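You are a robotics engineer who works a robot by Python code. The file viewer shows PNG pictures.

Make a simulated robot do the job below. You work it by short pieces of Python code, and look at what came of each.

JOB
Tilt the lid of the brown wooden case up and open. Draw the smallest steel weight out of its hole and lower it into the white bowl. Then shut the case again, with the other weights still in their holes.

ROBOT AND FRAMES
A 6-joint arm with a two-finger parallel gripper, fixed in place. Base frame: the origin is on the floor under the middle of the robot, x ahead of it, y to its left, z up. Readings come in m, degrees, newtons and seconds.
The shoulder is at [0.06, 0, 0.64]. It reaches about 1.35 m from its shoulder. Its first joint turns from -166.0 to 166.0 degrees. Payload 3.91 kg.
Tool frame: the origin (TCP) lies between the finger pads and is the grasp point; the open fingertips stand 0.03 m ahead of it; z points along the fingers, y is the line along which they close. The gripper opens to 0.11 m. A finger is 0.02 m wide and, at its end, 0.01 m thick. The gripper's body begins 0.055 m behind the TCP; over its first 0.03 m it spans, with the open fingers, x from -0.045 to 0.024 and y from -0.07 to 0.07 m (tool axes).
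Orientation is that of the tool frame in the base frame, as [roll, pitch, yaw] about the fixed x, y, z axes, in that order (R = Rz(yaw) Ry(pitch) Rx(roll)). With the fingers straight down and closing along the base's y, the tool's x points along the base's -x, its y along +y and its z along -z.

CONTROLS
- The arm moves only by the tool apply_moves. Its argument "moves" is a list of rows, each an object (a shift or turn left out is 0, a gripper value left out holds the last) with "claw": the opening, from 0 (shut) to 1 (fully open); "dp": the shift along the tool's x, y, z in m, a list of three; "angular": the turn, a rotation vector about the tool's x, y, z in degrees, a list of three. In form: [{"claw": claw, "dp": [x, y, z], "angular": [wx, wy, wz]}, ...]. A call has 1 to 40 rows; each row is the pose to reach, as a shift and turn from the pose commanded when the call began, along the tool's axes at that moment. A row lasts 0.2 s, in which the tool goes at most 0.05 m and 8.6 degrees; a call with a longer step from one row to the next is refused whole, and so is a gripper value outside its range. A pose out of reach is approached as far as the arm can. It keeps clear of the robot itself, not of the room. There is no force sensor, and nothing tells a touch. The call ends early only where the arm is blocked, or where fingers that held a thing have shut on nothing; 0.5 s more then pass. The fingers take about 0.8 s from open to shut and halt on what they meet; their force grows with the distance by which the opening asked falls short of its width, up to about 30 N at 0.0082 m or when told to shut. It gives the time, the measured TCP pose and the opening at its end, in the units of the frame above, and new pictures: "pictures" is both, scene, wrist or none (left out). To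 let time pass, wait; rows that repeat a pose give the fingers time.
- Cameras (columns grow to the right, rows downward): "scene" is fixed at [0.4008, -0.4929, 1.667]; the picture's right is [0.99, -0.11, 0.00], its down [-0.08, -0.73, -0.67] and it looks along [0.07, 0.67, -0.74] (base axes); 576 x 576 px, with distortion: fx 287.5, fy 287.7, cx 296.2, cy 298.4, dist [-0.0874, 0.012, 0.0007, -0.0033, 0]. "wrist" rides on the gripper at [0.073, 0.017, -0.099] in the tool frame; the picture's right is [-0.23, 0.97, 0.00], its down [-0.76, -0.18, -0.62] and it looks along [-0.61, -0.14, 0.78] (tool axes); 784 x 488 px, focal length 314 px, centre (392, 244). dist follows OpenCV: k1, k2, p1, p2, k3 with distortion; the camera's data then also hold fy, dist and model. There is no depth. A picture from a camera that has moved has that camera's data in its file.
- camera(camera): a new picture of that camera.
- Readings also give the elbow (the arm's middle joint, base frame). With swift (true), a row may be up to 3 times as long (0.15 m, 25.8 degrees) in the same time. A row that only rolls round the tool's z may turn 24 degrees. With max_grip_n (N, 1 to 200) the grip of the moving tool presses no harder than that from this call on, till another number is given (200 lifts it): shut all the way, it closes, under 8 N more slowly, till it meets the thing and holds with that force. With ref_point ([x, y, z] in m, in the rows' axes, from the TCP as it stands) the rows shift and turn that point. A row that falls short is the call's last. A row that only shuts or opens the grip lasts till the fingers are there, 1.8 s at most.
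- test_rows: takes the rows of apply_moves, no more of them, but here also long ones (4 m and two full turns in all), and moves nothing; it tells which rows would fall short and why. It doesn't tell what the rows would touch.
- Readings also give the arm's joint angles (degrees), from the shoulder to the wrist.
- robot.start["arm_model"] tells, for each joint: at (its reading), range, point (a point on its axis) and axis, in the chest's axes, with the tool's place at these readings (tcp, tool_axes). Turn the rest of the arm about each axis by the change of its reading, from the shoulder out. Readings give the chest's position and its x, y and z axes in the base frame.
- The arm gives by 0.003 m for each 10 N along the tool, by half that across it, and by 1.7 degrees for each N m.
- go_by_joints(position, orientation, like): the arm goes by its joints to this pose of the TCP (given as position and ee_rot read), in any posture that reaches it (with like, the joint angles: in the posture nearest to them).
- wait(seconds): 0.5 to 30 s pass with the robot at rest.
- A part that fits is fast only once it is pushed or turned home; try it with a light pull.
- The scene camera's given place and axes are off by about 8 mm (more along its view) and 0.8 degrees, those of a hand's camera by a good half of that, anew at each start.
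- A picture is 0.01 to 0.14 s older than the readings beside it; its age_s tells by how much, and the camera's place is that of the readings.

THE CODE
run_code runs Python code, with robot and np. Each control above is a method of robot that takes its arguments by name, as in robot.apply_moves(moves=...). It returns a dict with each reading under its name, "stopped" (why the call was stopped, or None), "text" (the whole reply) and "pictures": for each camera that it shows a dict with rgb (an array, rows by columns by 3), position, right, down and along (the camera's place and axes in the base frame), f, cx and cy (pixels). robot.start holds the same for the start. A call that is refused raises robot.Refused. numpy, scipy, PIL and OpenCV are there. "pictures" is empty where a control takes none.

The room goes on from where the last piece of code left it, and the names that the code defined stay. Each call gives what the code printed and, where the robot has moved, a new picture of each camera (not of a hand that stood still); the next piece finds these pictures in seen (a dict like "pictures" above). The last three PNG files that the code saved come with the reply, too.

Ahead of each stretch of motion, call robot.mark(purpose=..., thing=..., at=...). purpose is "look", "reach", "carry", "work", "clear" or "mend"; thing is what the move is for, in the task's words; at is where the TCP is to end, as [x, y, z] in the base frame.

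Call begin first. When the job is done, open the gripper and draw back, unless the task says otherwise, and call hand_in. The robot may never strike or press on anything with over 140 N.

Request:
begin()

```text
The code runs in /workdir/runs/start0.
time: 0.0
position: [0.1509, 0.5219, 1.2116]
ee_rot: [-179.9, 0.0, 180.0]
finger_gap: 0.1103
joint angles: [-80.2, -3.5, 0.0, 78.8, 0.0, 104.7, 80.2]
elbow: [0.0602, 0.0103, 1.236]
chest position: [0.0602, 0.0008, 0.6391]
chest axes: [[1.0, 0.0, -0.0012], [0.0, 1.0, -0.0016], [0.0012, 0.0016, 1.0]]
at 0 s; pictures: scene, wrist
```

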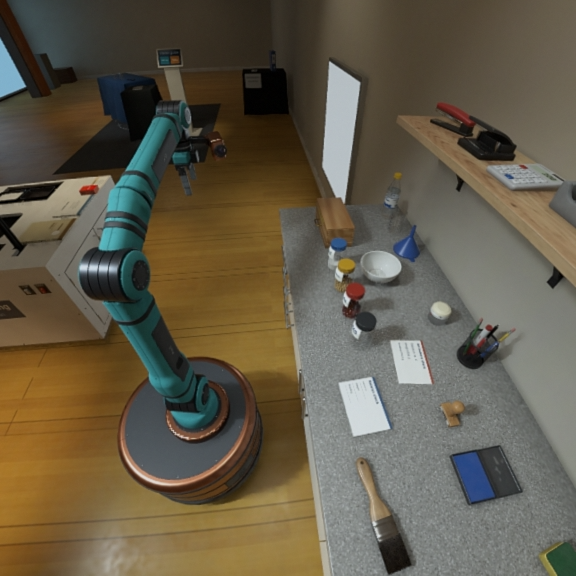

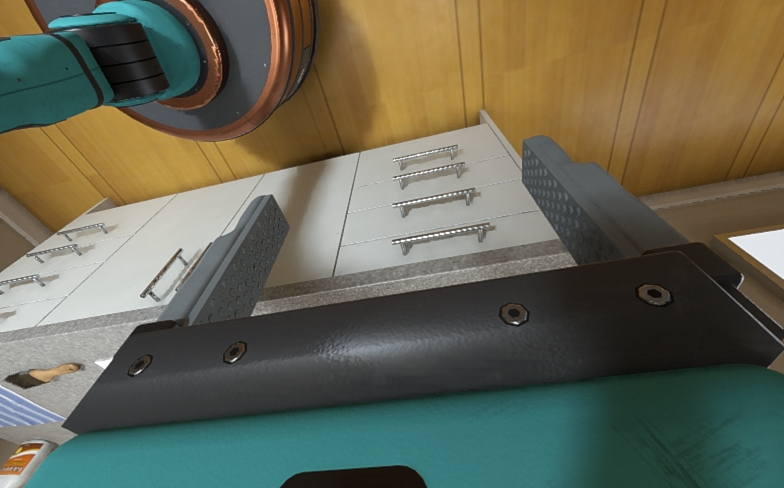

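```python
from PIL import Image
import cv2
s=robot.start
print({k:v for k,v in s.items() if k not in('pictures',)})
for k,p in s['pictures'].items():
    print(k,{a:b for a,b in p.items() if a!='rgb'})
im=s['pictures']['scene']['rgb']
Image.fromarray(im).crop((270,160,450,340)).resize((1080,1080),Image.LANCZOS).save('a.png')
Image.fromarray(im).resize((1152,1152),Image.LANCZOS).save('b.png')
```

```text
{'stopped': None, 'text': 'time: 0.0\nposition: [0.1509, 0.5219, 1.2116]\nee_rot: [-179.9, 0.0, 180.0]\nfinger_gap: 0.1103\njoint angles: [-80.2, -3.5, 0.0, 78.8, 0.0, 104.7, 80.2]\nelbow: [0.0602, 0.0103, 1.236]\nchest position: [0.0602, 0.0008, 0.6391]\nchest axes: [[1.0, 0.0, -0.0012], [0.0, 1.0, -0.0016], [0.0012, 0.0016, 1.0]]', 'time': 0.0, 'position': [0.1509, 0.5219, 1.2116], 'ee_rot': [-179.9, 0.0, 180.0], 'finger_gap': 0.1103, 'joint angles': [-80.2, -3.5, 0.0, 78.8, 0.0, 104.7, 80.2], 'elbow': [0.0602, 0.0103, 1.236], 'chest position': [0.0602, 0.0008, 0.6391], 'chest axes': [[1.0, 0.0, -0.0012], [0.0, 1.0, -0.0016], [0.0012, 0.0016, 1.0]], 'arm_model': {'at': [-80.24, -3.53, 0.0, 78.82, -0.02, 104.66, 80.21], 'range': [[-164.0, 164.0], [-84.0, 118.0], [0.0, 0.0], [2.0, 147.0], [-164.0, 164.0], [-115.0, 115.0], [-172.0, 172.0]], 'point': [[-0.0006, -0.0008, -0.1494], [-0.0008, -0.0011, 0.0006], [-0.0029, -0.0121, 0.1781], [0.0001, 0.0075, 0.5951], [0.0267, 0.1627, 0.6846], [0.0876, 0.5173, 0.7797], [0.0877, 0.5174, 0.7097]], 'axis': [[0.0012, 0.0016, -1.0], [-0.9855, 0.1695, -0.0009], [0.0, 0.0, 0.0], [-0.9855, 0.1695, -0.0009], [0.1636, 0.9528, 0.2557], [-0.9855, 0.1696, -0.0013], [0.0017, 0.0023, -1.0]], 'slides': [False, False, False, False, False, False, False], 'tcp': [0.0879, 0.5177, 0.5747], 'tool_axes': [[-1.0, -0.0004, -0.0017], [-0.0004, 1.0, 0.0023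], [0.0017, 0.0023, -1.0]]}}
scene {'position': array([ 0.4008, -0.4929,  1.667 ]), 'right': array([ 0.9938, -0.1114,  0.    ]), 'down': array([-0.0823, -0.7344, -0.6737]), 'along': array([ 0.075 ,  0.6695, -0.739 ]), 'f': 287.5, 'cx': 296.2, 'cy': 298.4, 'fy': 287.7, 'dist': array([-0.0874,  0.012 ,  0.0007, -0.0033,  0.    ]), 'model': 'radial', 'age_s': 0.02}
wrist {'position': array([0.0768, 0.5397, 1.309 ]), 'right': array([ 0.2267,  0.9739, -0.0016]), 'down': array([ 0.7628, -0.1765,  0.6222]), 'along': array([ 0.6056, -0.1423, -0.7829]), 'f': 313.5, 'cx': 392.0, 'cy': 244.0, 'age_s': 0.048}
at 0 s; pictures: a.png, b.png
```

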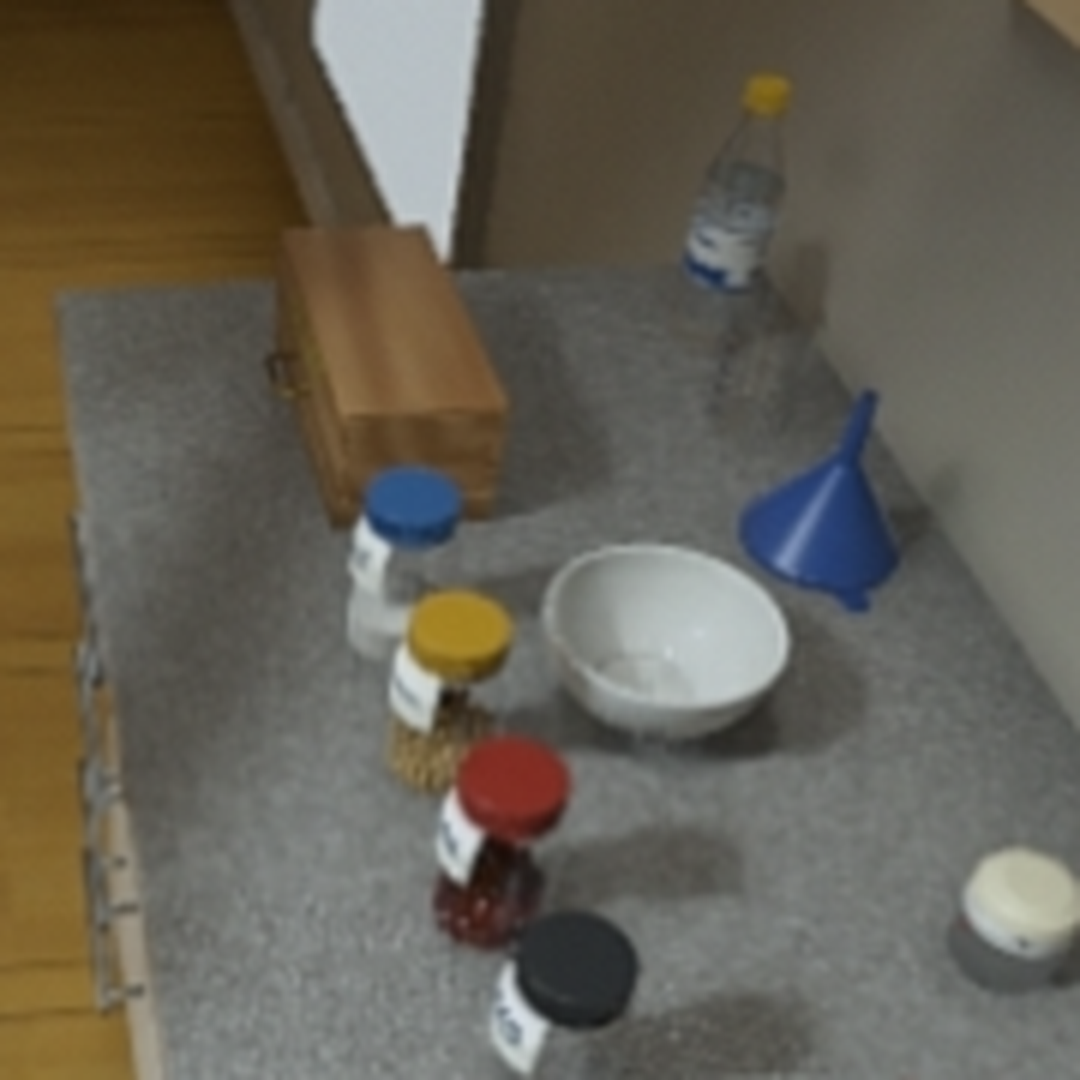

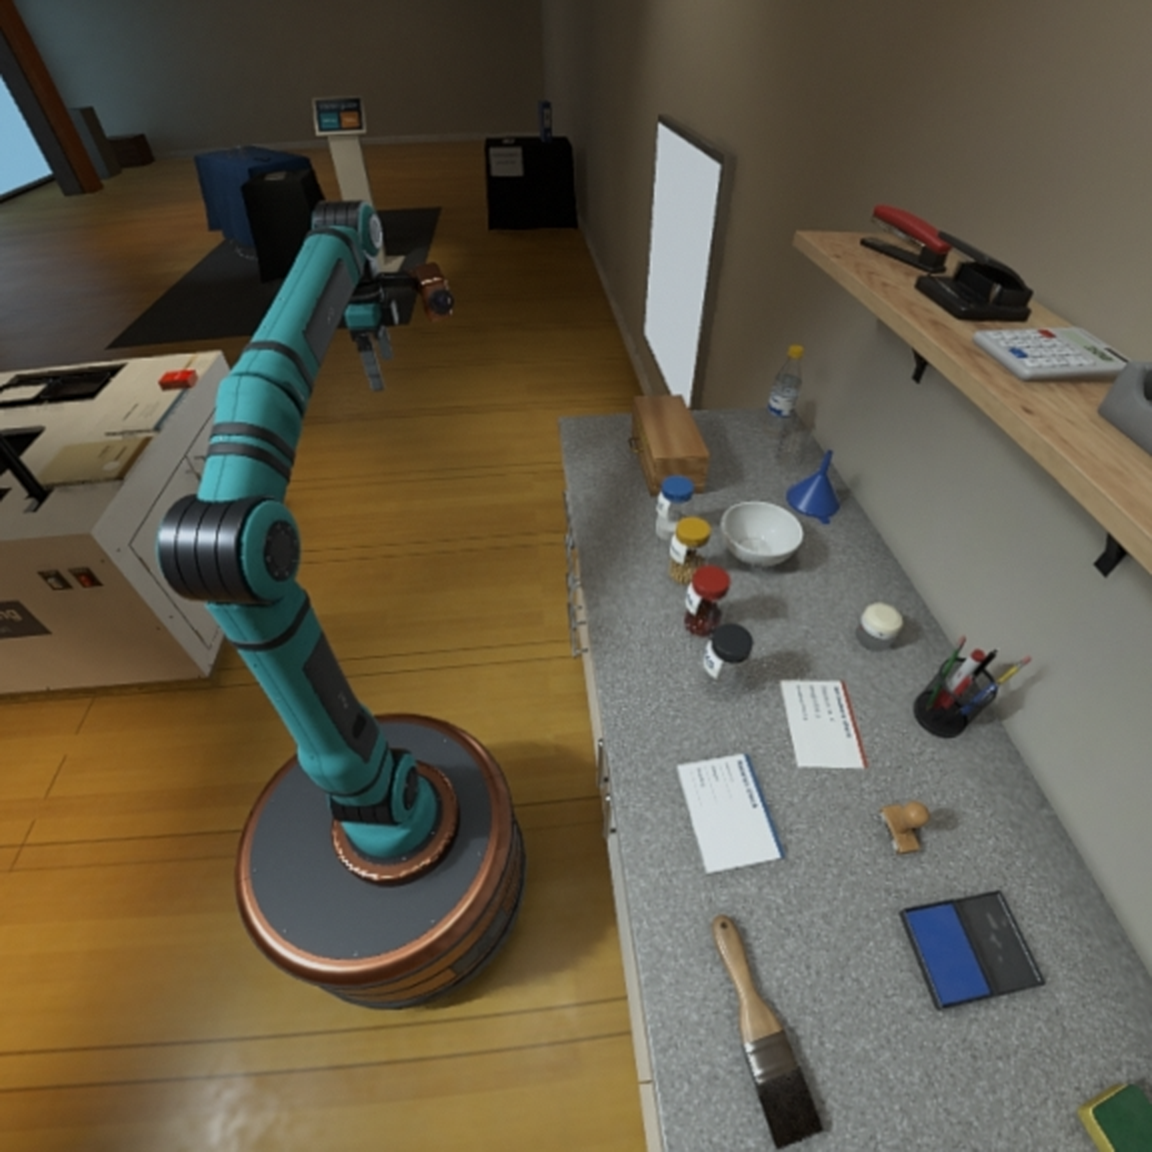

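```python
from scipy.spatial.transform import Rotation as Rot
def ray(p,u,v):
    K=np.array([[p['f'],0,p['cx']],[0,p.get('fy',p['f']),p['cy']],[0,0,1.]])
    d=np.array(p.get('dist',np.zeros(5)),float)
    x,y=cv2.undistortPoints(np.array([[[u,v]]],float),K,d)[0,0]
    r=x*np.array(p['right'])+y*np.array(p['down'])+np.array(p['along'])
    return np.array(p['position']),r/np.linalg.norm(r)
def onz(p,u,v,z):
    o,r=ray(p,u,v); return o+r*(z-o[2])/r[2]
def proj(p,X):
    X=np.atleast_2d(X).astype(float)-p['position']
    c=np.stack([X@p['right'],X@p['down'],X@p['along']],1)
    K=np.array([[p['f'],0,p['cx']],[0,p.get('fy',p['f']),p['cy']],[0,0,1.]])
    d=np.array(p.get('dist',np.zeros(5)),float)
    return cv2.projectPoints(c,np.zeros(3),np.zeros(3),K,d)[0][:,0]
def tri(*obs):
    A=np.zeros((3,3));b=np.zeros(3);rs=[]
    for p,u,v in obs:
        o,r=ray(p,u,v);M=np.eye(3)-np.outer(r,r);A+=M;b+=M@o;rs.append((o,M))
    X=np.linalg.solve(A,b)
    return X,[round(float(np.linalg.norm(M@(X-o))),4) for o,M in rs]
def avg(cam,n=6):
    ps=[robot.camera(camera=cam)['pictures'][cam] for i in range(n)]
    p=dict(ps[-1]);p['rgb']=np.mean([q['rgb'].astype(float) for q in ps],0).round().astype(np.uint8);return p
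def crop(p,box,name,sc=6,grid=10,gain=1.0):
    x0,y0,x1,y1=box
    a=np.clip(p['rgb'][y0:y1,x0:x1].astype(float)*gain,0,255).astype(np.uint8)
    a=cv2.resize(a,None,fx=sc,fy=sc,interpolation=cv2.INTER_CUBIC)
    if grid:
        for x in range((x0//grid+1)*grid,x1,grid):
            X=int((x-x0+.5)*sc);cv2.line(a,(X,0),(X,8),(255,255,0),1);cv2.putText(a,str(x),(X-12,20),0,.38,(255,255,0),1)
        for y in range((y0//grid+1)*grid,y1,grid):
            Y=int((y-y0+.5)*sc);cv2.line(a,(0,Y),(8,Y),(255,255,0),1);cv2.putText(a,str(y),(10,Y+4),0,.38,(255,255,0),1)
    Image.fromarray(a).save(name)
S0=avg('scene',10);W0=avg('wrist',6)
crop(S0,(300,185,380,265),'a.png',13,gain=1.4)
crop(W0,(0,180,400,488),'b.png',3,grid=20)
crop(W0,(384,80,784,388),'c.png',3,grid=20)
print(tri((S0,362,462),(W0,76,367)))
```

```text
(array([ 0.57911698, -0.35092819,  0.90780723]), [0.0023, 0.0023])
at 0 s; pictures: a.png, b.png, c.png
```

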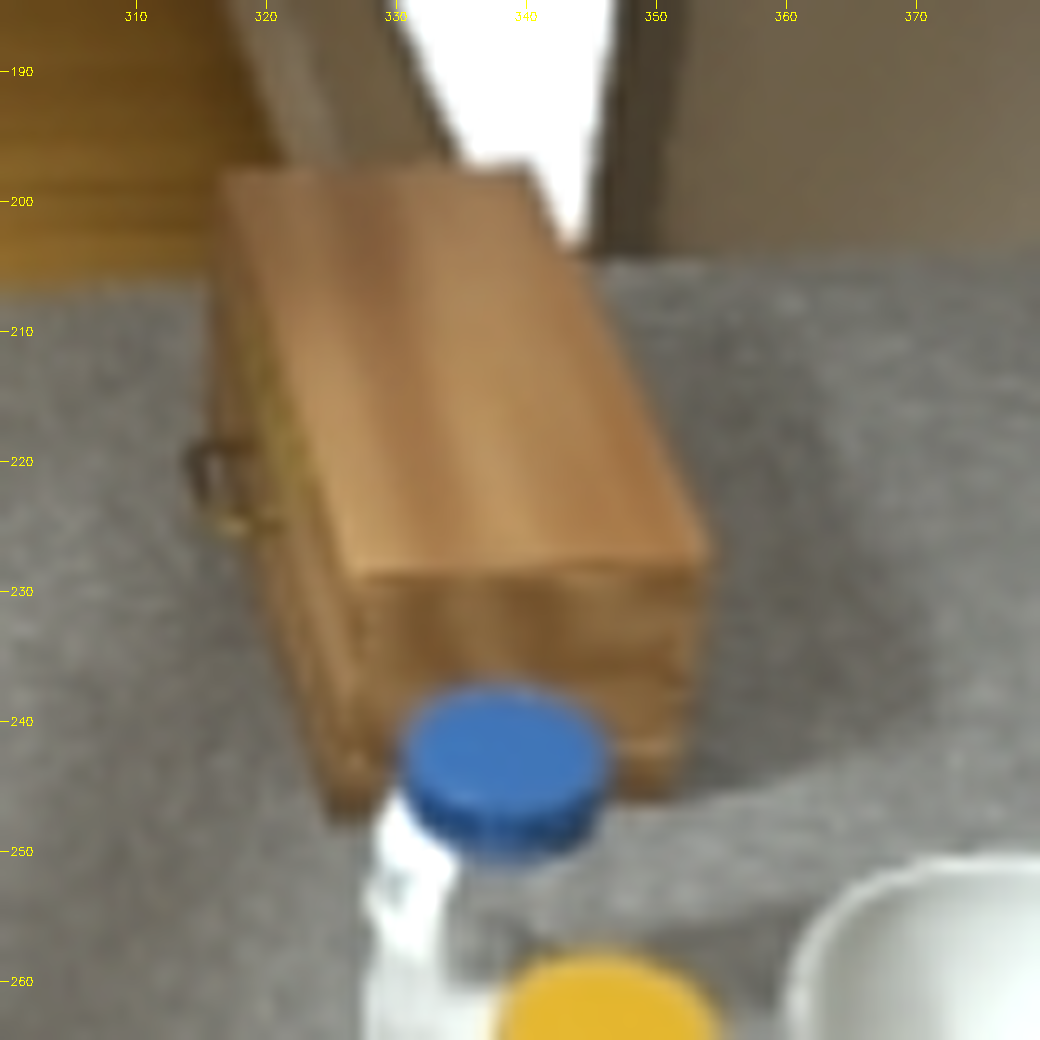

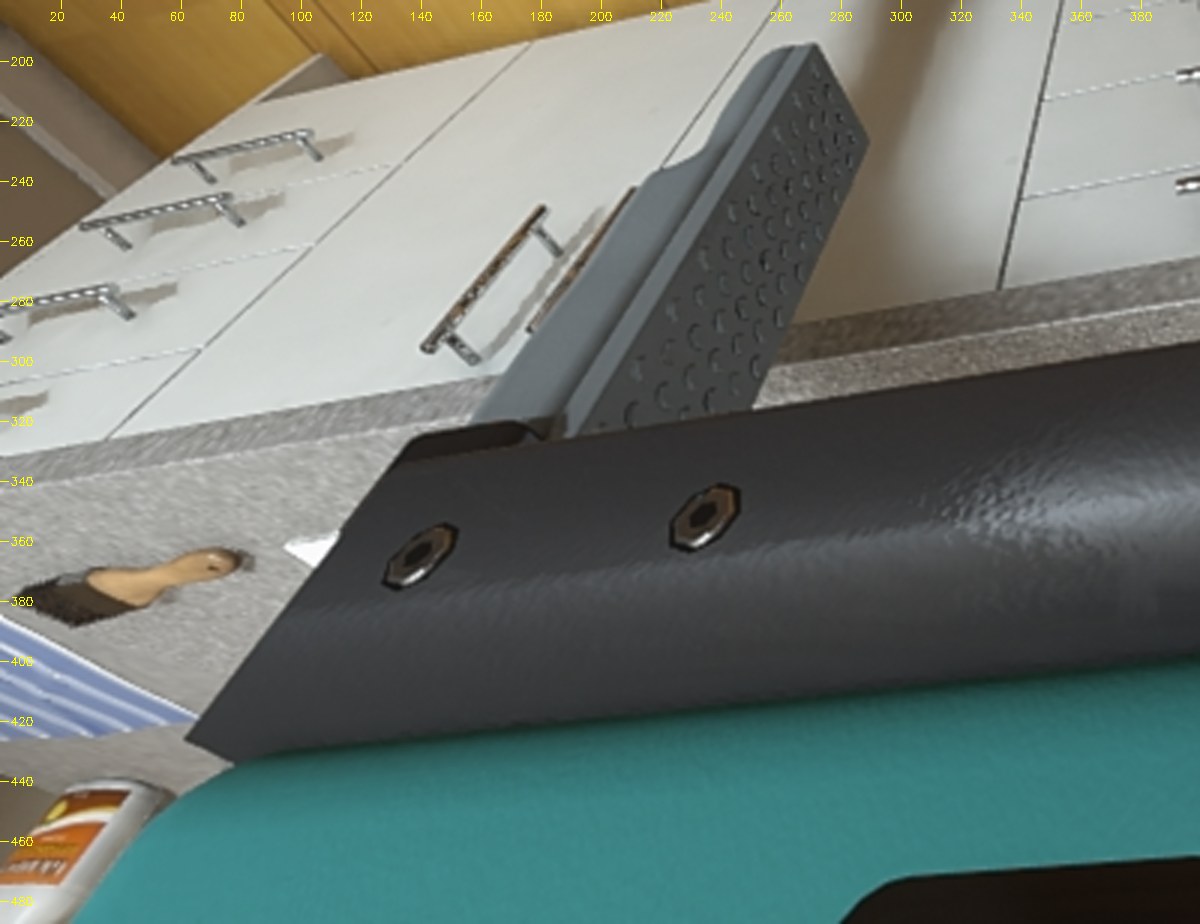

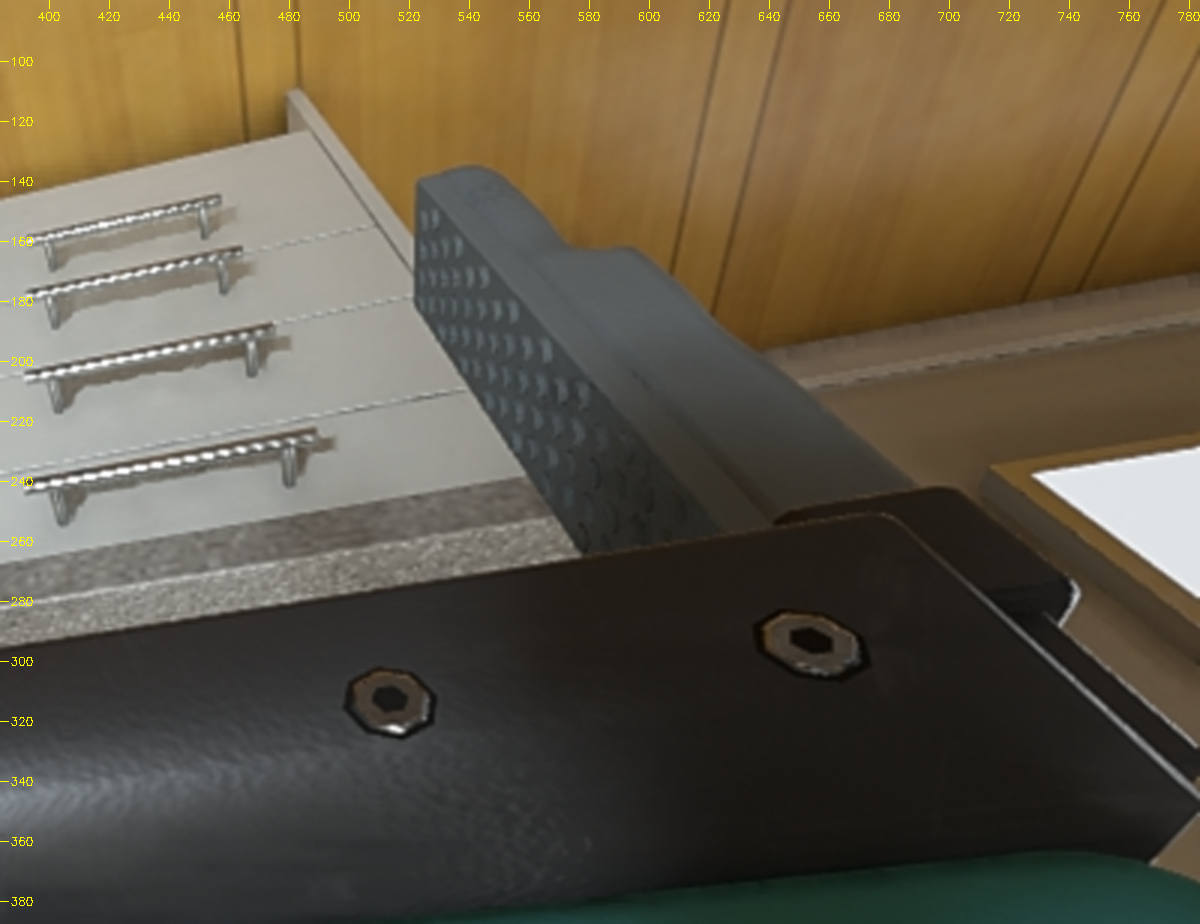

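```python
np.set_printoptions(precision=4,suppress=True)
print(tri((S0,353.3,435.7),(W0,94.5,362)))
print(tri((S0,361.7,463),(W0,72,368)))
for z in (0.88,0.90):
  print('z',z)
  for n,uv in dict(fl=(325,248),br=(351,246.3),corner=(279.5,208.5),edge=(318,500),back=(397,204),bowl=(378,275),funnel=(406,250)).items(): print(n,onz(S0,*uv,z))
  b=onz(S0,325,248,z)
  for h in (0.07,0.08,0.09,0.1): print(h,proj(S0,b+[0,0,h]))
for n,uv in dict(a=(326.5,228.5),b=(354,227.5),c=(340,197),d=(316.5,198)).items(): print(n,onz(S0,*uv,0.99))
for n,uv in dict(a=(314,219.5),b=(316.5,225)).items(): print(n,onz(S0,*uv,0.96))
print('bowl',onz(S0,381,265,0.96),onz(S0,360.5,263,0.96),onz(S0,401.5,267,0.96))
print('blue',onz(S0,338.5,243,1.0))
for z in (1.3,1.35,1.4,1.45):print('shelf',onz(S0,398,116,z),onz(S0,576,240,z),onz(S0,432,116,z))
```

```text
(array([ 0.5707, -0.2883,  0.909 ]), [0.0011, 0.0011])
(array([ 0.5761, -0.3542,  0.9122]), [0.0015, 0.0015])
z 0.88
fl [0.6413 0.5061 0.88  ]
br [0.76   0.5063 0.88  ]
corner [0.4651 0.8636 0.88  ]
edge [ 0.4617 -0.4145  0.88  ]
back [1.1075 0.8526 0.88  ]
bowl [0.824  0.3104 0.88  ]
funnel [1.0021 0.4564 0.88  ]
0.07 [[326.1419 234.8748]]
0.08 [[326.3132 232.9138]]
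0.09 [[326.4862 230.9305]]
0.1 [[326.6608 228.9246]]
z 0.9
fl [0.6352 0.4807 0.9   ]
br [0.7508 0.4809 0.9   ]
corner [0.4635 0.8292 0.9   ]
edge [ 0.4602 -0.4165  0.9   ]
back [1.0895 0.8184 0.9   ]
bowl [0.8132 0.29   0.9   ]
funnel [0.9868 0.4323 0.9   ]
0.07 [[326.1731 234.5185]]
0.08 [[326.3492 232.502 ]]
0.09 [[326.527  230.4618]]
0.1 [[326.7066 228.3977]]
a [0.6377 0.4946 0.99  ]
b [0.7538 0.4907 0.99  ]
c [0.7523 0.751  0.99  ]
d [0.638  0.7518 0.99  ]
a [0.6055 0.6142 0.96  ]
b [0.6095 0.5694 0.96  ]
bowl [0.8094 0.2812 0.96  ] [0.7345 0.3004 0.96  ] [0.8844 0.2623 0.96  ]
blue [0.6621 0.379  1.    ]
shelf [1.0395 0.9283 1.3   ] [ 1.1311 -0.0461  1.3   ] [1.2181 0.94   1.3   ]
shelf [0.9525 0.7346 1.35  ] [ 1.0316 -0.107   1.35  ] [1.1067 0.7448 1.35  ]
shelf [0.8655 0.541  1.4   ] [ 0.9321 -0.1679  1.4   ] [0.9954 0.5495 1.4   ]
shelf [0.7785 0.3474 1.45  ] [ 0.8326 -0.2287  1.45  ] [0.884  0.3543 1.45  ]
at 0 s; pictures: none, as the robot has not moved
```

```python
crop(S0,(140,90,250,205),'a.png',9,gain=1.6)
T=np.array([0.1509,0.5219,1.2116])
for n,d in dict(tcp=[0,0,0],tip1=[0,.06,-.03],tip2=[0,-.06,-.03],cam=[-.073,.017,.099],b=[0.045,-.07,.055],w=[0,0,.205],e=[.1,0,.1],e2=[.15,0,.1]).items(): print(n,proj(S0,T+d))
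```

```text
tcp [[194.2049 180.776 ]]
tip1 [[198.3401 181.2674]]
tip2 [[193.9052 196.6492]]
cam [[166.1361 152.3854]]
b [[201.0379 173.3   ]]
w [[178.5701 118.3241]]
e [[217.2601 150.3344]]
e2 [[232.3386 149.4437]]
at 0 s; pictures: a.png
```

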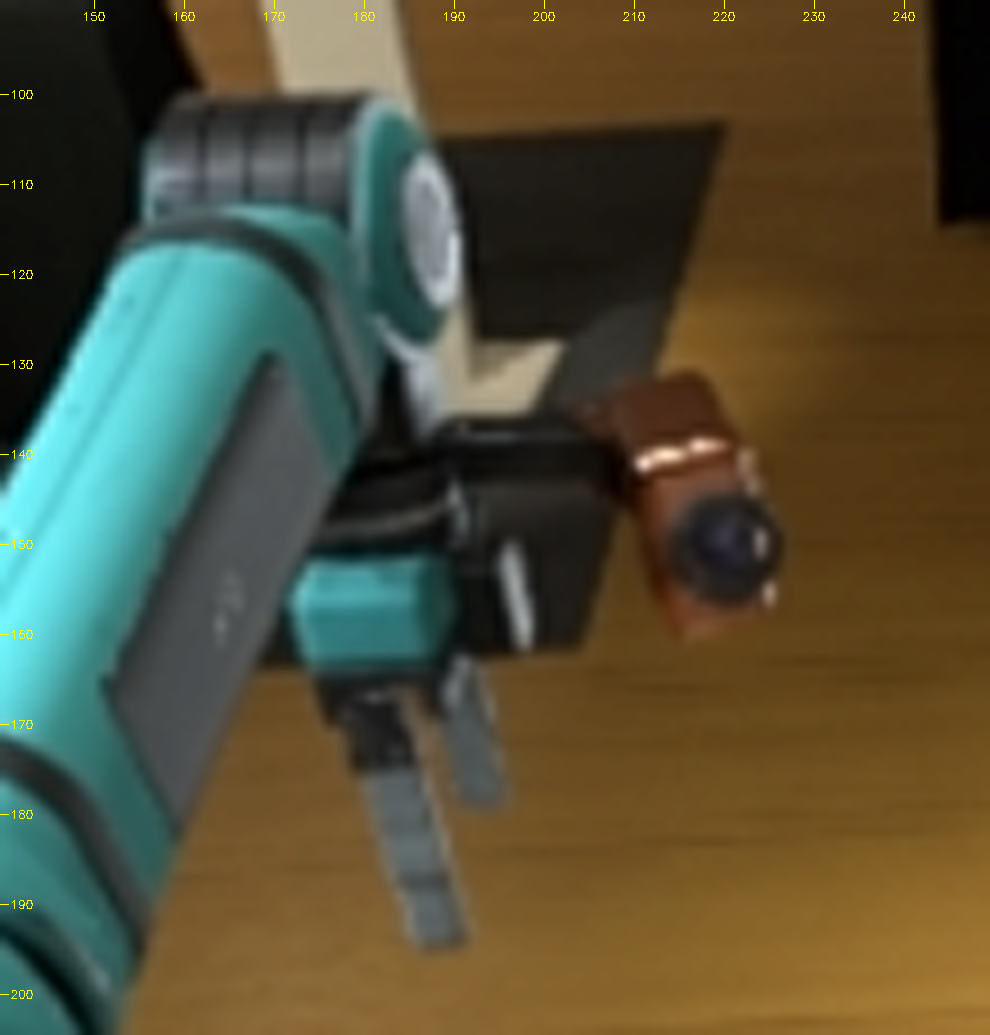

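```python
def Rof(pitch,yaw=0,roll=0):
    # pitch: degrees of the fingers below horizontal, pointing to +x (turned by yaw)
    a=np.radians(pitch);z=np.array([np.cos(a),0,-np.sin(a)]);y=np.array([0,1.,0]);x=np.cross(y,z)
    return Rot.from_euler('z',yaw,degrees=True)*Rot.from_matrix(np.stack([x,y,z],1))*Rot.from_euler('z',roll,degrees=True)
cur=dict(p=np.array(s['position']),R=Rot.from_euler('xyz',s['ee_rot'],degrees=True),c=1.0)
def rows_of(poses):
    out=[]
    for p,R,c in poses:
        out.append(dict(claw=float(c),dp=[float(v) for v in cur['R'].inv().apply(p-cur['p'])],angular=[float(v) for v in (cur['R'].inv()*R).as_rotvec(degrees=True)]))
    return out
def ease(n):
    t=np.arange(1,n+1)/n; return 0.5*t+0.5*(t*t*(3-2*t))
def line(p,R,c,n,frm=None):
    p0,R0,c0=frm or (cur['p'],cur['R'],cur['c']);p=np.array(p,float)
    rv=(R0.inv()*R).as_rotvec()
    return [(p0+(p-p0)*t,R0*Rot.from_rotvec(rv*t),c0+(c-c0)*t) for t in ease(n)]
def test(poses): print(robot.test_rows(moves=rows_of(poses))['text'])
def run(poses,**k):
    r=robot.apply_moves(moves=rows_of(poses),**k)
    cur.update(p=poses[-1][0].copy(),R=poses[-1][1],c=poses[-1][2])
    print(r['text']);print('stopped',r['stopped'],'cmd',cur['p'],cur['R'].as_euler('xyz',degrees=True))
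    return r
P=line([0.50,0.59,1.11],Rof(58),1.0,10)
test(P)
robot.mark(purpose='reach',thing='lid of the brown wooden case',at=[0.50,0.59,1.11])
r1=run(P)
W1=avg('wrist',4);S1=avg('scene',8)
crop(W1,(200,60,600,330),'a.png',3,grid=20)
crop(S1,(250,130,370,260),'b.png',8,gain=1.4)
```

```text
every row is in reach
time: 3.1
position: [0.5002, 0.5885, 1.1106]
ee_rot: [-179.9, 31.9, -179.9]
finger_gap: 0.1103
joint angles: [-60.7, 7.9, 0.0, 80.0, -28.4, 76.7, 63.6]
elbow: [0.1211, 0.1113, 1.2219]
joints allow a turn about the tool's z of: [100.0, -230.0]
chest position: [0.062, 0.0023, 0.6386]
chest axes: [[1.0, 0.0, -0.0024], [0.0, 1.0, -0.0024], [0.0024, 0.0024, 1.0]]
stopped None cmd [0.5  0.59 1.11] [-180.   32.  180.]
at 3 s; pictures: scene, wrist, a.png, b.png
```

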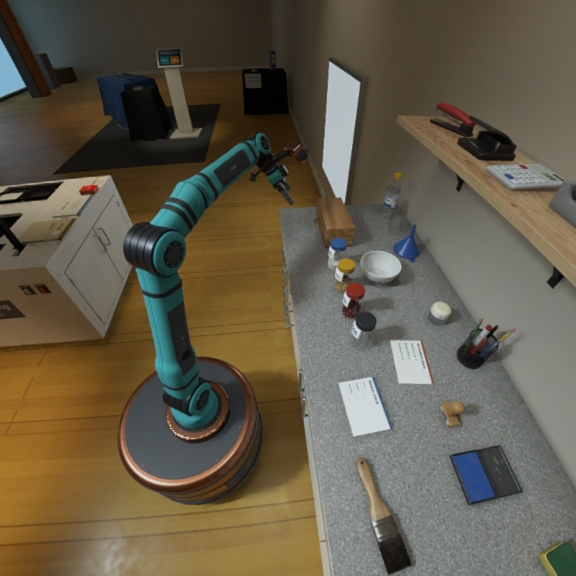

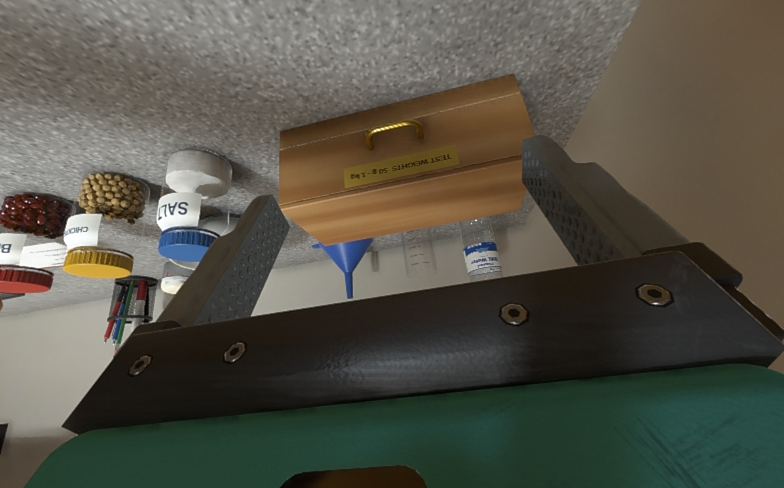

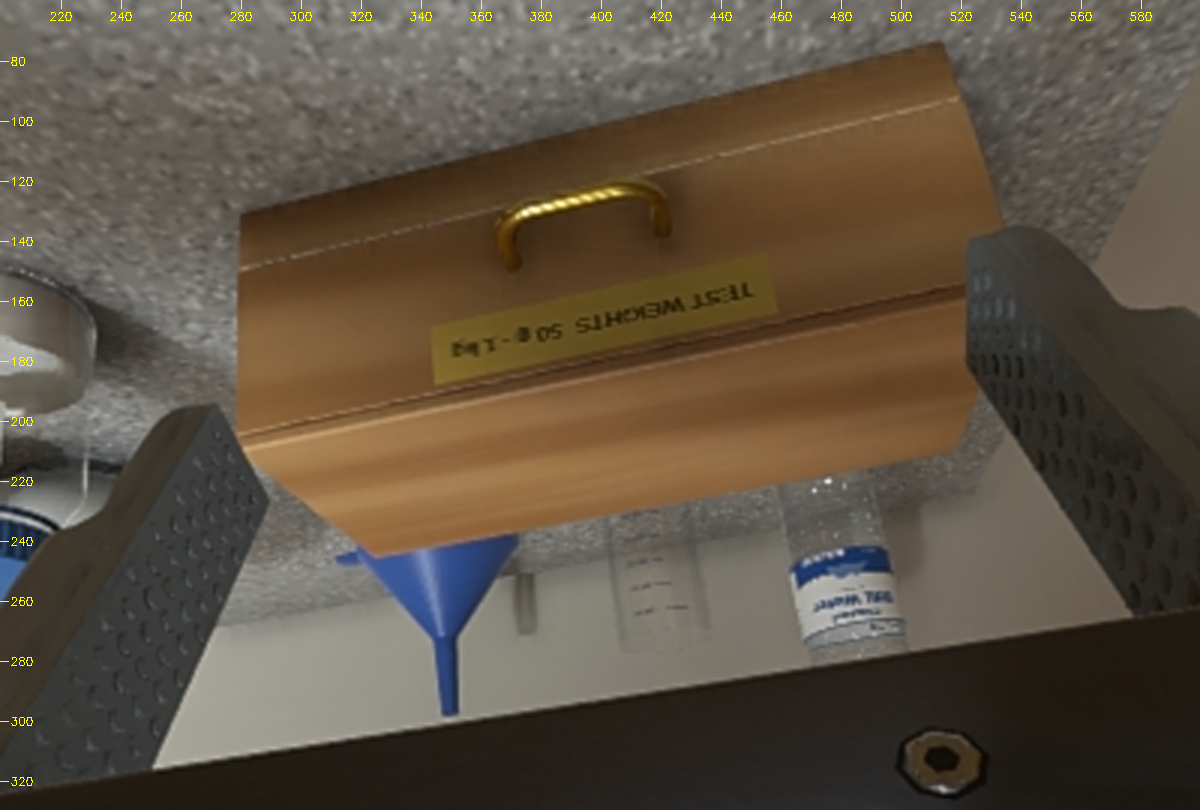

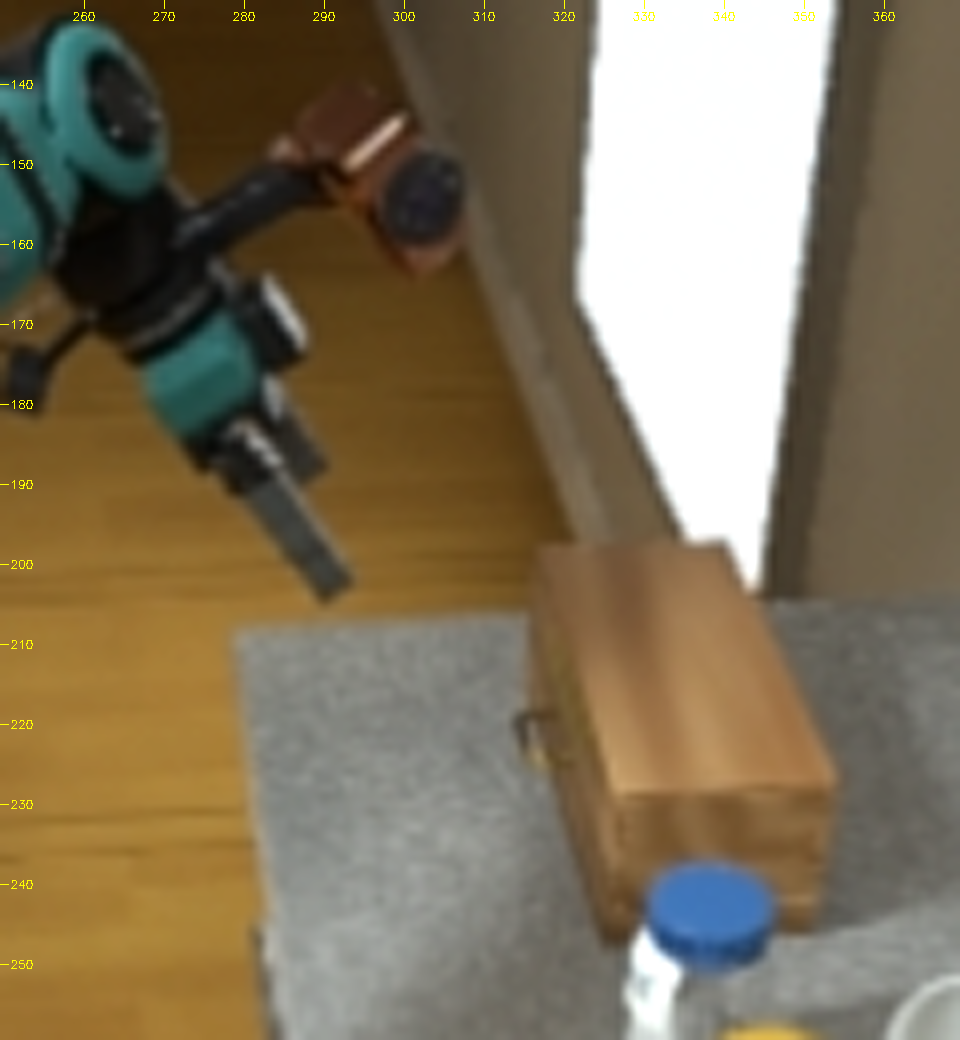

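```python
from scipy.optimize import least_squares
def pose_of(r): return np.array(r['position']),Rot.from_euler('xyz',r['ee_rot'],degrees=True)
T0=pose_of(s);T1=pose_of(r1)
def tl(T,v): return T[0]+T[1].apply(v)
for v in ([.01,-.055,.03],[-.01,-.055,.03],[.01,.055,.03],[-.01,.055,.03]): print(proj(W1,tl(T1,v)))
print(proj(S1,tl(T1,[0,-.06,.03])),proj(S1,tl(T1,[0,.057,.03])))
def adj(p,e):
    A=np.stack([p['right'],p['down'],p['along']],1)
    B=A@Rot.from_rotvec(e[3:6]).as_matrix()
    q=dict(p);q.update(position=p['position']+A@e[:3],right=B[:,0],down=B[:,1],along=B[:,2]);return q
def box(b,d,l,h):
    a=b[3];return np.array([b[0]+d*np.cos(a)-l*np.sin(a),b[1]+d*np.sin(a)+l*np.cos(a),b[2]+h])
# b: front-mid x,y, z0, yaw, L/2, D, H, seam, handle z, handle half w, handle out
def resid(x,extra=None):
    es,ew,b=x[:6],x[6:12],x[12:]
    S=adj(S0,es);W=adj(W1,ew);Wz=adj(W0,ew);L,D,H,hs,hz,hw,ho=b[4:11]
    r=[es[:3]/.008,es[3:]/np.radians(.7),ew[:3]/.003,ew[3:]/np.radians(.4)]
    def o(p,X,uv,sg=.7): r.append((proj(p,X)[0]-uv)/sg)
    for v,uv in zip(([.01,-.055,.03],[-.01,-.055,.03],[.01,.055,.03],[-.01,.055,.03]),((272,194),(289.3,226.3),(522.3,139.3),(521.7,180.5))): o(W,tl(T1,v),uv,2)
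    o(S,tl(T1,[0,-.063,.03]),(292,203.5));o(S,tl(T1,[0,.055,.03]),(288.5,189));o(S,tl(T0,[0,-.063,.03]),(188.6,194.7));o(S,tl(T0,[0,.055,.03]),(193.4,179.3))
    o(S,box(b,0,-L,0),(325,248));o(S,box(b,D,-L,0),(351,246.3));o(S,box(b,0,-L,H),(326.5,228.7));o(S,box(b,D,-L,H),(354.3,227.3));o(S,box(b,D,L,H),(340,197));o(S,box(b,0,L,H),(316.5,198))
    o(S,box(b,D,-L,hs),(351.7,242))
    o(W,box(b,0,-L,0),(279.8,130.5));o(W,box(b,0,L,0),(513.5,73));o(W,box(b,0,-L,H),(278.5,210));o(W,box(b,D,-L,H),(324.5,245));o(W,box(b,D,L,H),(518,210));o(W,box(b,0,-L,hs),(279.5,149.7));o(W,box(b,0,L,hs),(519.5,91.5))
    o(W,box(b,0,-hw,hz),(370.7,147));o(W,box(b,0,hw,hz),(420.3,136));o(W,box(b,-ho,0,hz),(393,126.5),1)
    if extra: extra(r,o,es,ew,b)
    return np.concatenate(r)
x0=np.r_[np.zeros(12),.655,.6,.905,0,.125,.115,.095,.03,.05,.023,.025]
f=least_squares(resid,x0,x_scale='jac');print(f.cost,f.x[:3],np.degrees(f.x[3:6]),f.x[6:9],np.degrees(f.x[9:12]));print(f.x[12:]);print(np.sqrt(np.diag(np.linalg.inv(f.jac.T@f.jac)))[12:]);print(f.fun.round(1))
```

```text
[[274.3561 207.1894]]
[[292.0848 239.7389]]
[[513.3518 156.9893]]
[[513.0184 197.2514]]
[[296.3028 205.0993]] [[293.1518 191.1709]]
9.656094459264201 [ 0.0042  0.0017 -0.0004] [-0.2897  0.7112 -0.0468] [-0.0008  0.0053  0.0057] [-0.2025 -0.1281 -0.015 ]
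[0.6488 0.5794 0.9091 0.0018 0.1245 0.1136 0.097  0.0244 0.0481 0.025
 0.0215]
[0.002  0.0011 0.0022 0.0061 0.001  0.0015 0.0012 0.0009 0.001  0.0005
 0.0015]
[ 0.5  0.2 -0.1 -0.4  1.  -0.1 -0.3  1.8  1.9 -0.5 -0.3 -0.   0.1 -0.5
  0.8  0.7 -0.3 -0.3 -0.5  0.9 -0.2  0.   0.4  0.6  0.1 -0.2 -0.3  0.1
 -0.1 -0.  -0.2  0.1  0.5  0.  -0.  -0.1  0.4 -0.1 -0.3 -0.1 -0.  -0.3
 -0.3  0.3 -0.1 -0.2  0.7 -0.2 -0.2  0.7 -0.  -0.4 -0.1 -0.8  0.4  0.6
  0.5  0.1  0.4 -0.4 -1.8  0.5]
at 3 s; pictures: none, as the robot has not moved
```

```python
b=f.x[12:];bar=box(b,-b[10],0,b[8]);print(bar)
Rg=Rof(34,0,-90)
pre=bar-Rg.apply([0,0,0.022+0.035])
P=line(pre,Rg,0.02/0.11,15)
test(P)
robot.mark(purpose='reach',thing='handle of the lid of the brown wooden case',at=list(map(float,pre)))
r2=run(P);T2=pose_of(r2)
W2=avg('wrist',4);S2=avg('scene',8)
crop(W2,(200,60,600,330),'a.png',3,grid=20,gain=1.3)
crop(S2,(260,160,370,270),'b.png',9,gain=1.4)
```

```text
[0.6274 0.5794 0.9573]
every row is in reach
time: 6.6
position: [0.5776, 0.5785, 0.9908]
ee_rot: [-123.9, -0.1, -90.1]
finger_gap: 0.0201
joint angles: [-59.1, 8.6, 0.0, 97.9, -60.0, 55.4, -2.5]
elbow: [0.1272, 0.1144, 1.2214]
joints allow a turn about the tool's z of: [170.0, -170.0]
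chest position: [0.0621, 0.0024, 0.6386]
chest axes: [[1.0, 0.0, -0.0025], [0.0, 1.0, -0.0024], [0.0025, 0.0024, 1.0]]
stopped None cmd [0.5801 0.5794 0.9891] [-124.    0.  -90.]
at 7 s; pictures: scene, wrist, a.png, b.png
```

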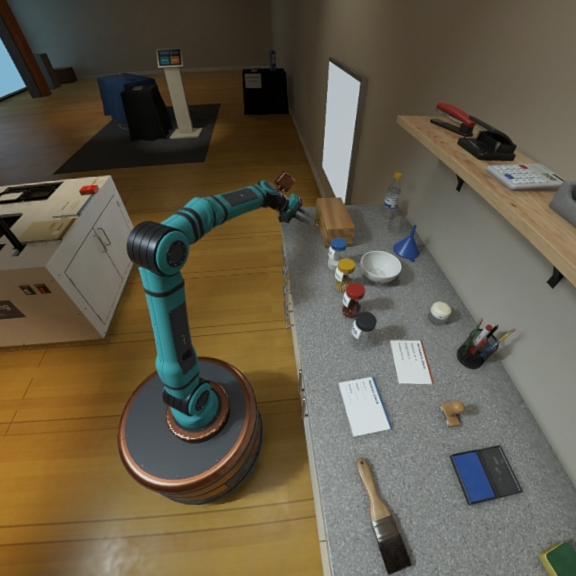

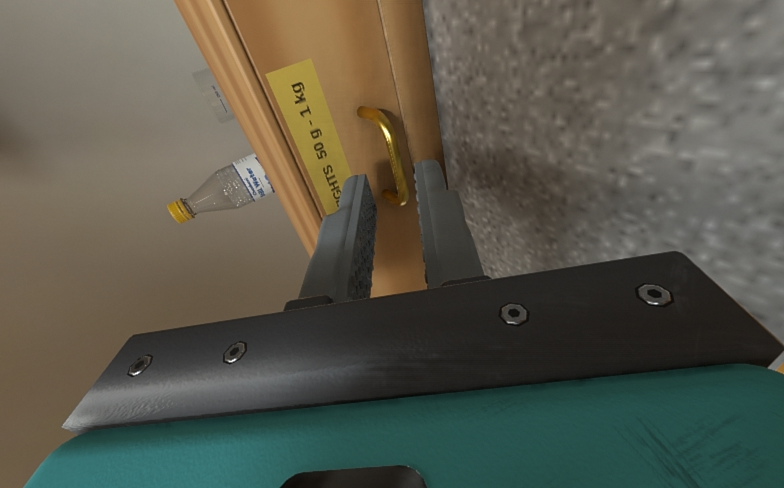

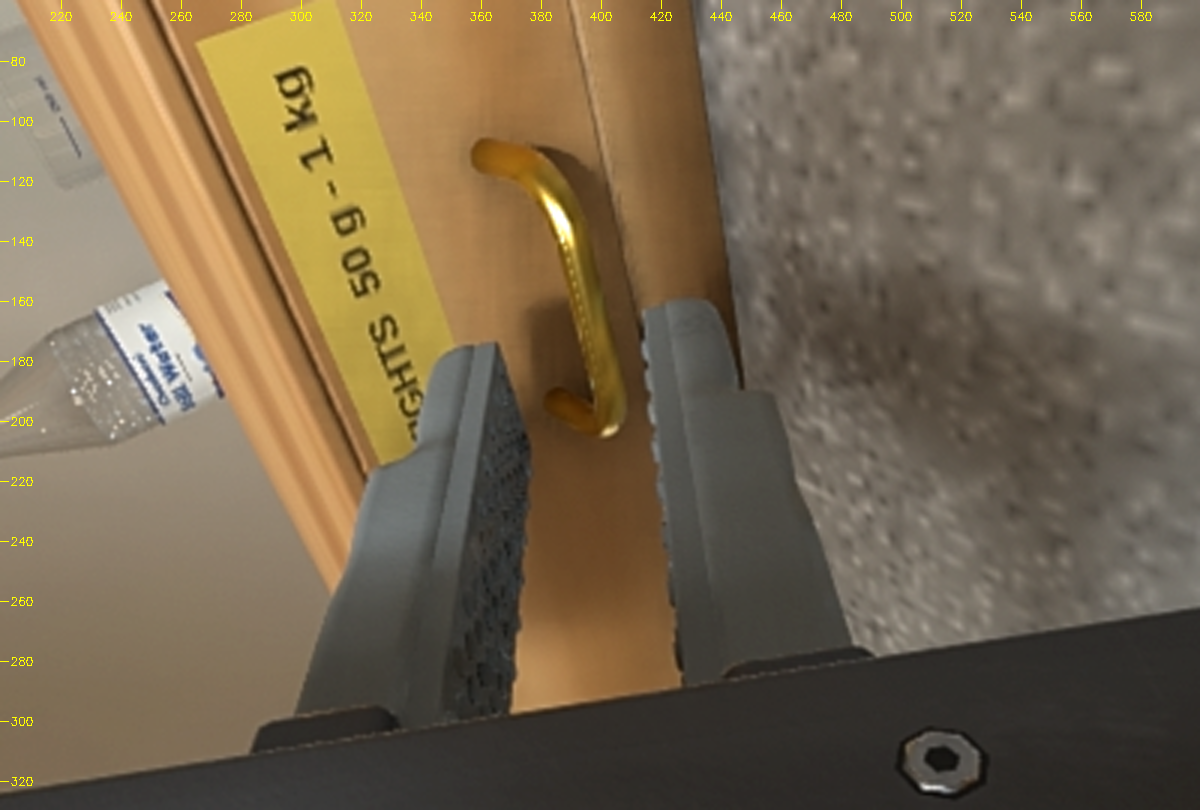

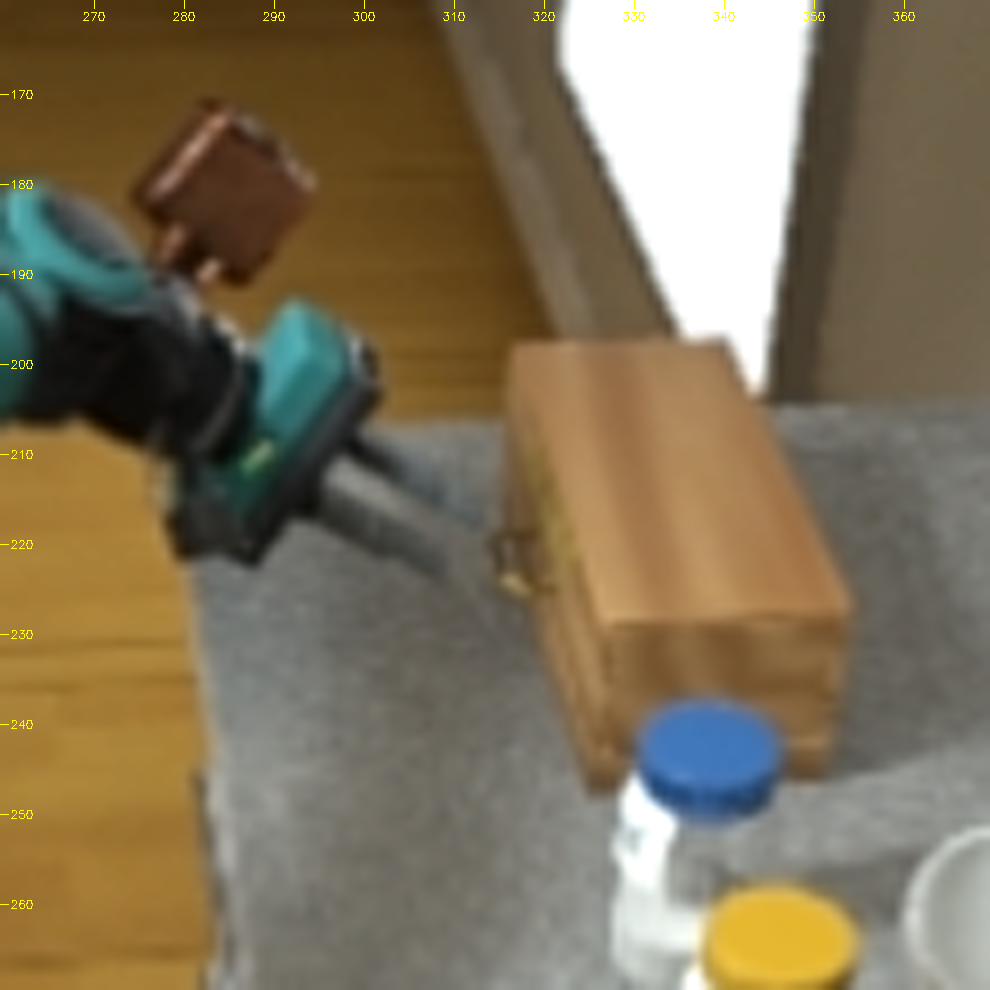

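```python
rr=robot.camera(camera='wrist');print(rr['text']);print(rr.keys())
for W,T in((W0,T0),(W1,T1),(W2,T2)): print(T[1].inv().apply(W['position']-T[0]),T[1].inv().apply(W['along']),T[1].inv().apply(W['right']))
def linedist(p,A,B,uv):
    a,c=proj(p,np.array([A,B]));d=(c-a)/np.linalg.norm(c-a);w=np.array(uv)-a;return d[0]*w[1]-d[1]*w[0]
def extra(r,o,es,ew,b):
    W=adj(W2,ew);Wa=adj(W1,ew);L,D,H,hs,hz,hw,ho,lw,l0,l1=b[4:14]
    o(W,box(b,0,-hw,hz),(361.7,111.7));o(W,box(b,0,hw,hz),(385.5,193.5))
    o(W,tl(T2,[.01,-.01,.03]),(365,173.7),2);o(W,tl(T2,[.01,.01,.03]),(414,162.5),2);o(W,tl(T2,[-.01,-.01,.03]),(376.5,209),2)
    for uv in((393.5,155),(399,178)): r.append([linedist(W,box(b,-ho,-.02,hz),box(b,-ho,.02,hz),uv)/.7])
    for uv in((389.5,60),(409,150)): r.append([linedist(W,box(b,0,-.02,hs),box(b,0,.02,hs),uv)/1])
    for uv in((430.5,60),(443,150)): r.append([linedist(W,box(b,0,-.02,0),box(b,0,.02,0),uv)/1])
    o(W,box(b,0,-lw,l1),(265,73.7));o(W,box(b,0,-lw,l0),(310.5,58),1)
    o(Wa,box(b,0,-lw,l1),(344.3,187.7));o(Wa,box(b,0,-lw,l0),(343.3,168.3));o(Wa,box(b,0,lw,l1),(458.8,163.3));o(Wa,box(b,0,lw,l0),(454.7,143.7))
f2=least_squares(resid,np.r_[f.x,.055,.068,.087],x_scale='jac',kwargs=dict(extra=extra));print(f2.cost,f2.x[:3],np.degrees(f2.x[3:6]),f2.x[6:9],np.degrees(f2.x[9:12]));print(f2.x[12:]);print(np.sqrt(np.diag(np.linalg.inv(f2.jac.T@f2.jac)))[12:]);print(f2.fun.round(1))
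b=f2.x[12:];bar=box(b,-b[10],0,b[8]);print(bar,T2[1].inv().apply(bar-T2[0]))
```

```text
taken
dict_keys(['stopped', 'text', 'taken', 'pictures'])
[ 0.0741  0.0176 -0.0974] [-0.6056 -0.1409  0.7831] [-0.2267  0.9739 -0.0001]
[ 0.074   0.0173 -0.097 ] [-0.6058 -0.1424  0.7829] [-0.2268  0.974   0.0016]
[ 0.0725  0.0173 -0.0982] [-0.607  -0.1441  0.7816] [-0.2305  0.9731  0.0003]
20.79853567072889 [ 0.0046 -0.0009  0.0069] [-0.2525  0.6058 -0.1509] [-0.001   0.0043  0.0054] [-0.2179  0.0224 -0.0115]
[0.645  0.5805 0.9113 0.0042 0.1229 0.113  0.0959 0.0249 0.0481 0.0248
 0.0218 0.0544 0.0652 0.0869]
[0.0011 0.0006 0.0011 0.0053 0.0006 0.0014 0.0009 0.0006 0.0006 0.0003
 0.0007 0.0004 0.0007 0.0008]
[ 0.6 -0.1  0.9 -0.4  0.9 -0.2 -0.3  1.4  1.8 -0.5  0.1 -0.  -0.1  0.6
  0.6  1.7 -0.6  1.1 -0.9  2.1  0.6  0.4  1.2  0.8 -0.1 -0.  -0.3  0.1
 -0.4 -0.2 -0.4 -0.1  0.2 -0.1 -0.3 -0.2  0.3  0.1 -0.5  0.1 -0.2 -0.8
 -0.6 -0.1 -0.3 -0.9  0.5 -0.3  0.1  0.8 -0.3 -0.4 -0.3 -0.2  0.5  1.
  0.3  0.3  0.4 -0.2 -2.   0.3  0.4 -0.2 -0.3 -0.2  0.6 -1.9 -1.3 -1.3
  0.8 -0.6 -0.2  0.   0.7  0.1 -0.5 -0.2  0.1 -0.   0.  -0.1  0.8 -0.1
  0.2  0.1  0.6  0.1  0.1 -0. ]
[0.6232 0.5804 0.9594] [-0.002   0.0007  0.0553]
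at 7 s; pictures: none, as the robot has not moved
```

```python
ew=f2.x[6:12];es=f2.x[:6]
barc=cur['p']+Rg.apply([-0.0015,0.0007,0.0553]);GZ=0.0215
g=barc-Rg.apply([0,0,GZ])
P=line(g,Rg,0.017/0.11,4)+[(g,Rg,0.0)]
robot.mark(purpose='reach',thing='handle of the lid of the brown wooden case',at=list(map(float,g)))
r3=run(P,max_grip_n=8);T3=pose_of(r3)
W3=avg('wrist',4)
crop(W3,(200,60,600,330),'a.png',3,grid=20,gain=1.3)
hinge=barc+np.array([0.1355,0.0005,-0.0232])
def barat(th): return hinge+Rot.from_euler('y',th,degrees=True).apply(barc-hinge)
def arcpose(th,c=0.0,gz=None,dy=0):
    R=Rof(34+(78-34)*th/100,0,-90);return (barat(th)-R.apply([0,dy,GZ if gz is None else gz]),R,c)
test([arcpose(t) for t in np.linspace(5,112,20)]);print(barat(90),barat(105))
```

```text
time: 9.6
position: [0.6059, 0.5797, 0.9724]
ee_rot: [-123.9, -0.2, -89.8]
finger_gap: 0.0061
joint angles: [-57.1, 10.5, 0.0, 97.6, -61.0, 52.9, -2.2]
elbow: [0.1426, 0.1305, 1.2124]
joints allow a turn about the tool's z of: [170.0, -170.0]
chest position: [0.0622, 0.0023, 0.6386]
chest axes: [[1.0, 0.0, -0.0026], [0.0, 1.0, -0.0024], [0.0026, 0.0024, 1.0]]
stopped None cmd [0.6077 0.5809 0.9697] [-124.    0.  -90.]
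every row is in reach
[0.7843 0.5809 1.0699] [0.8185 0.5809 1.0593]
at 10 s; pictures: scene, wrist, a.png
```

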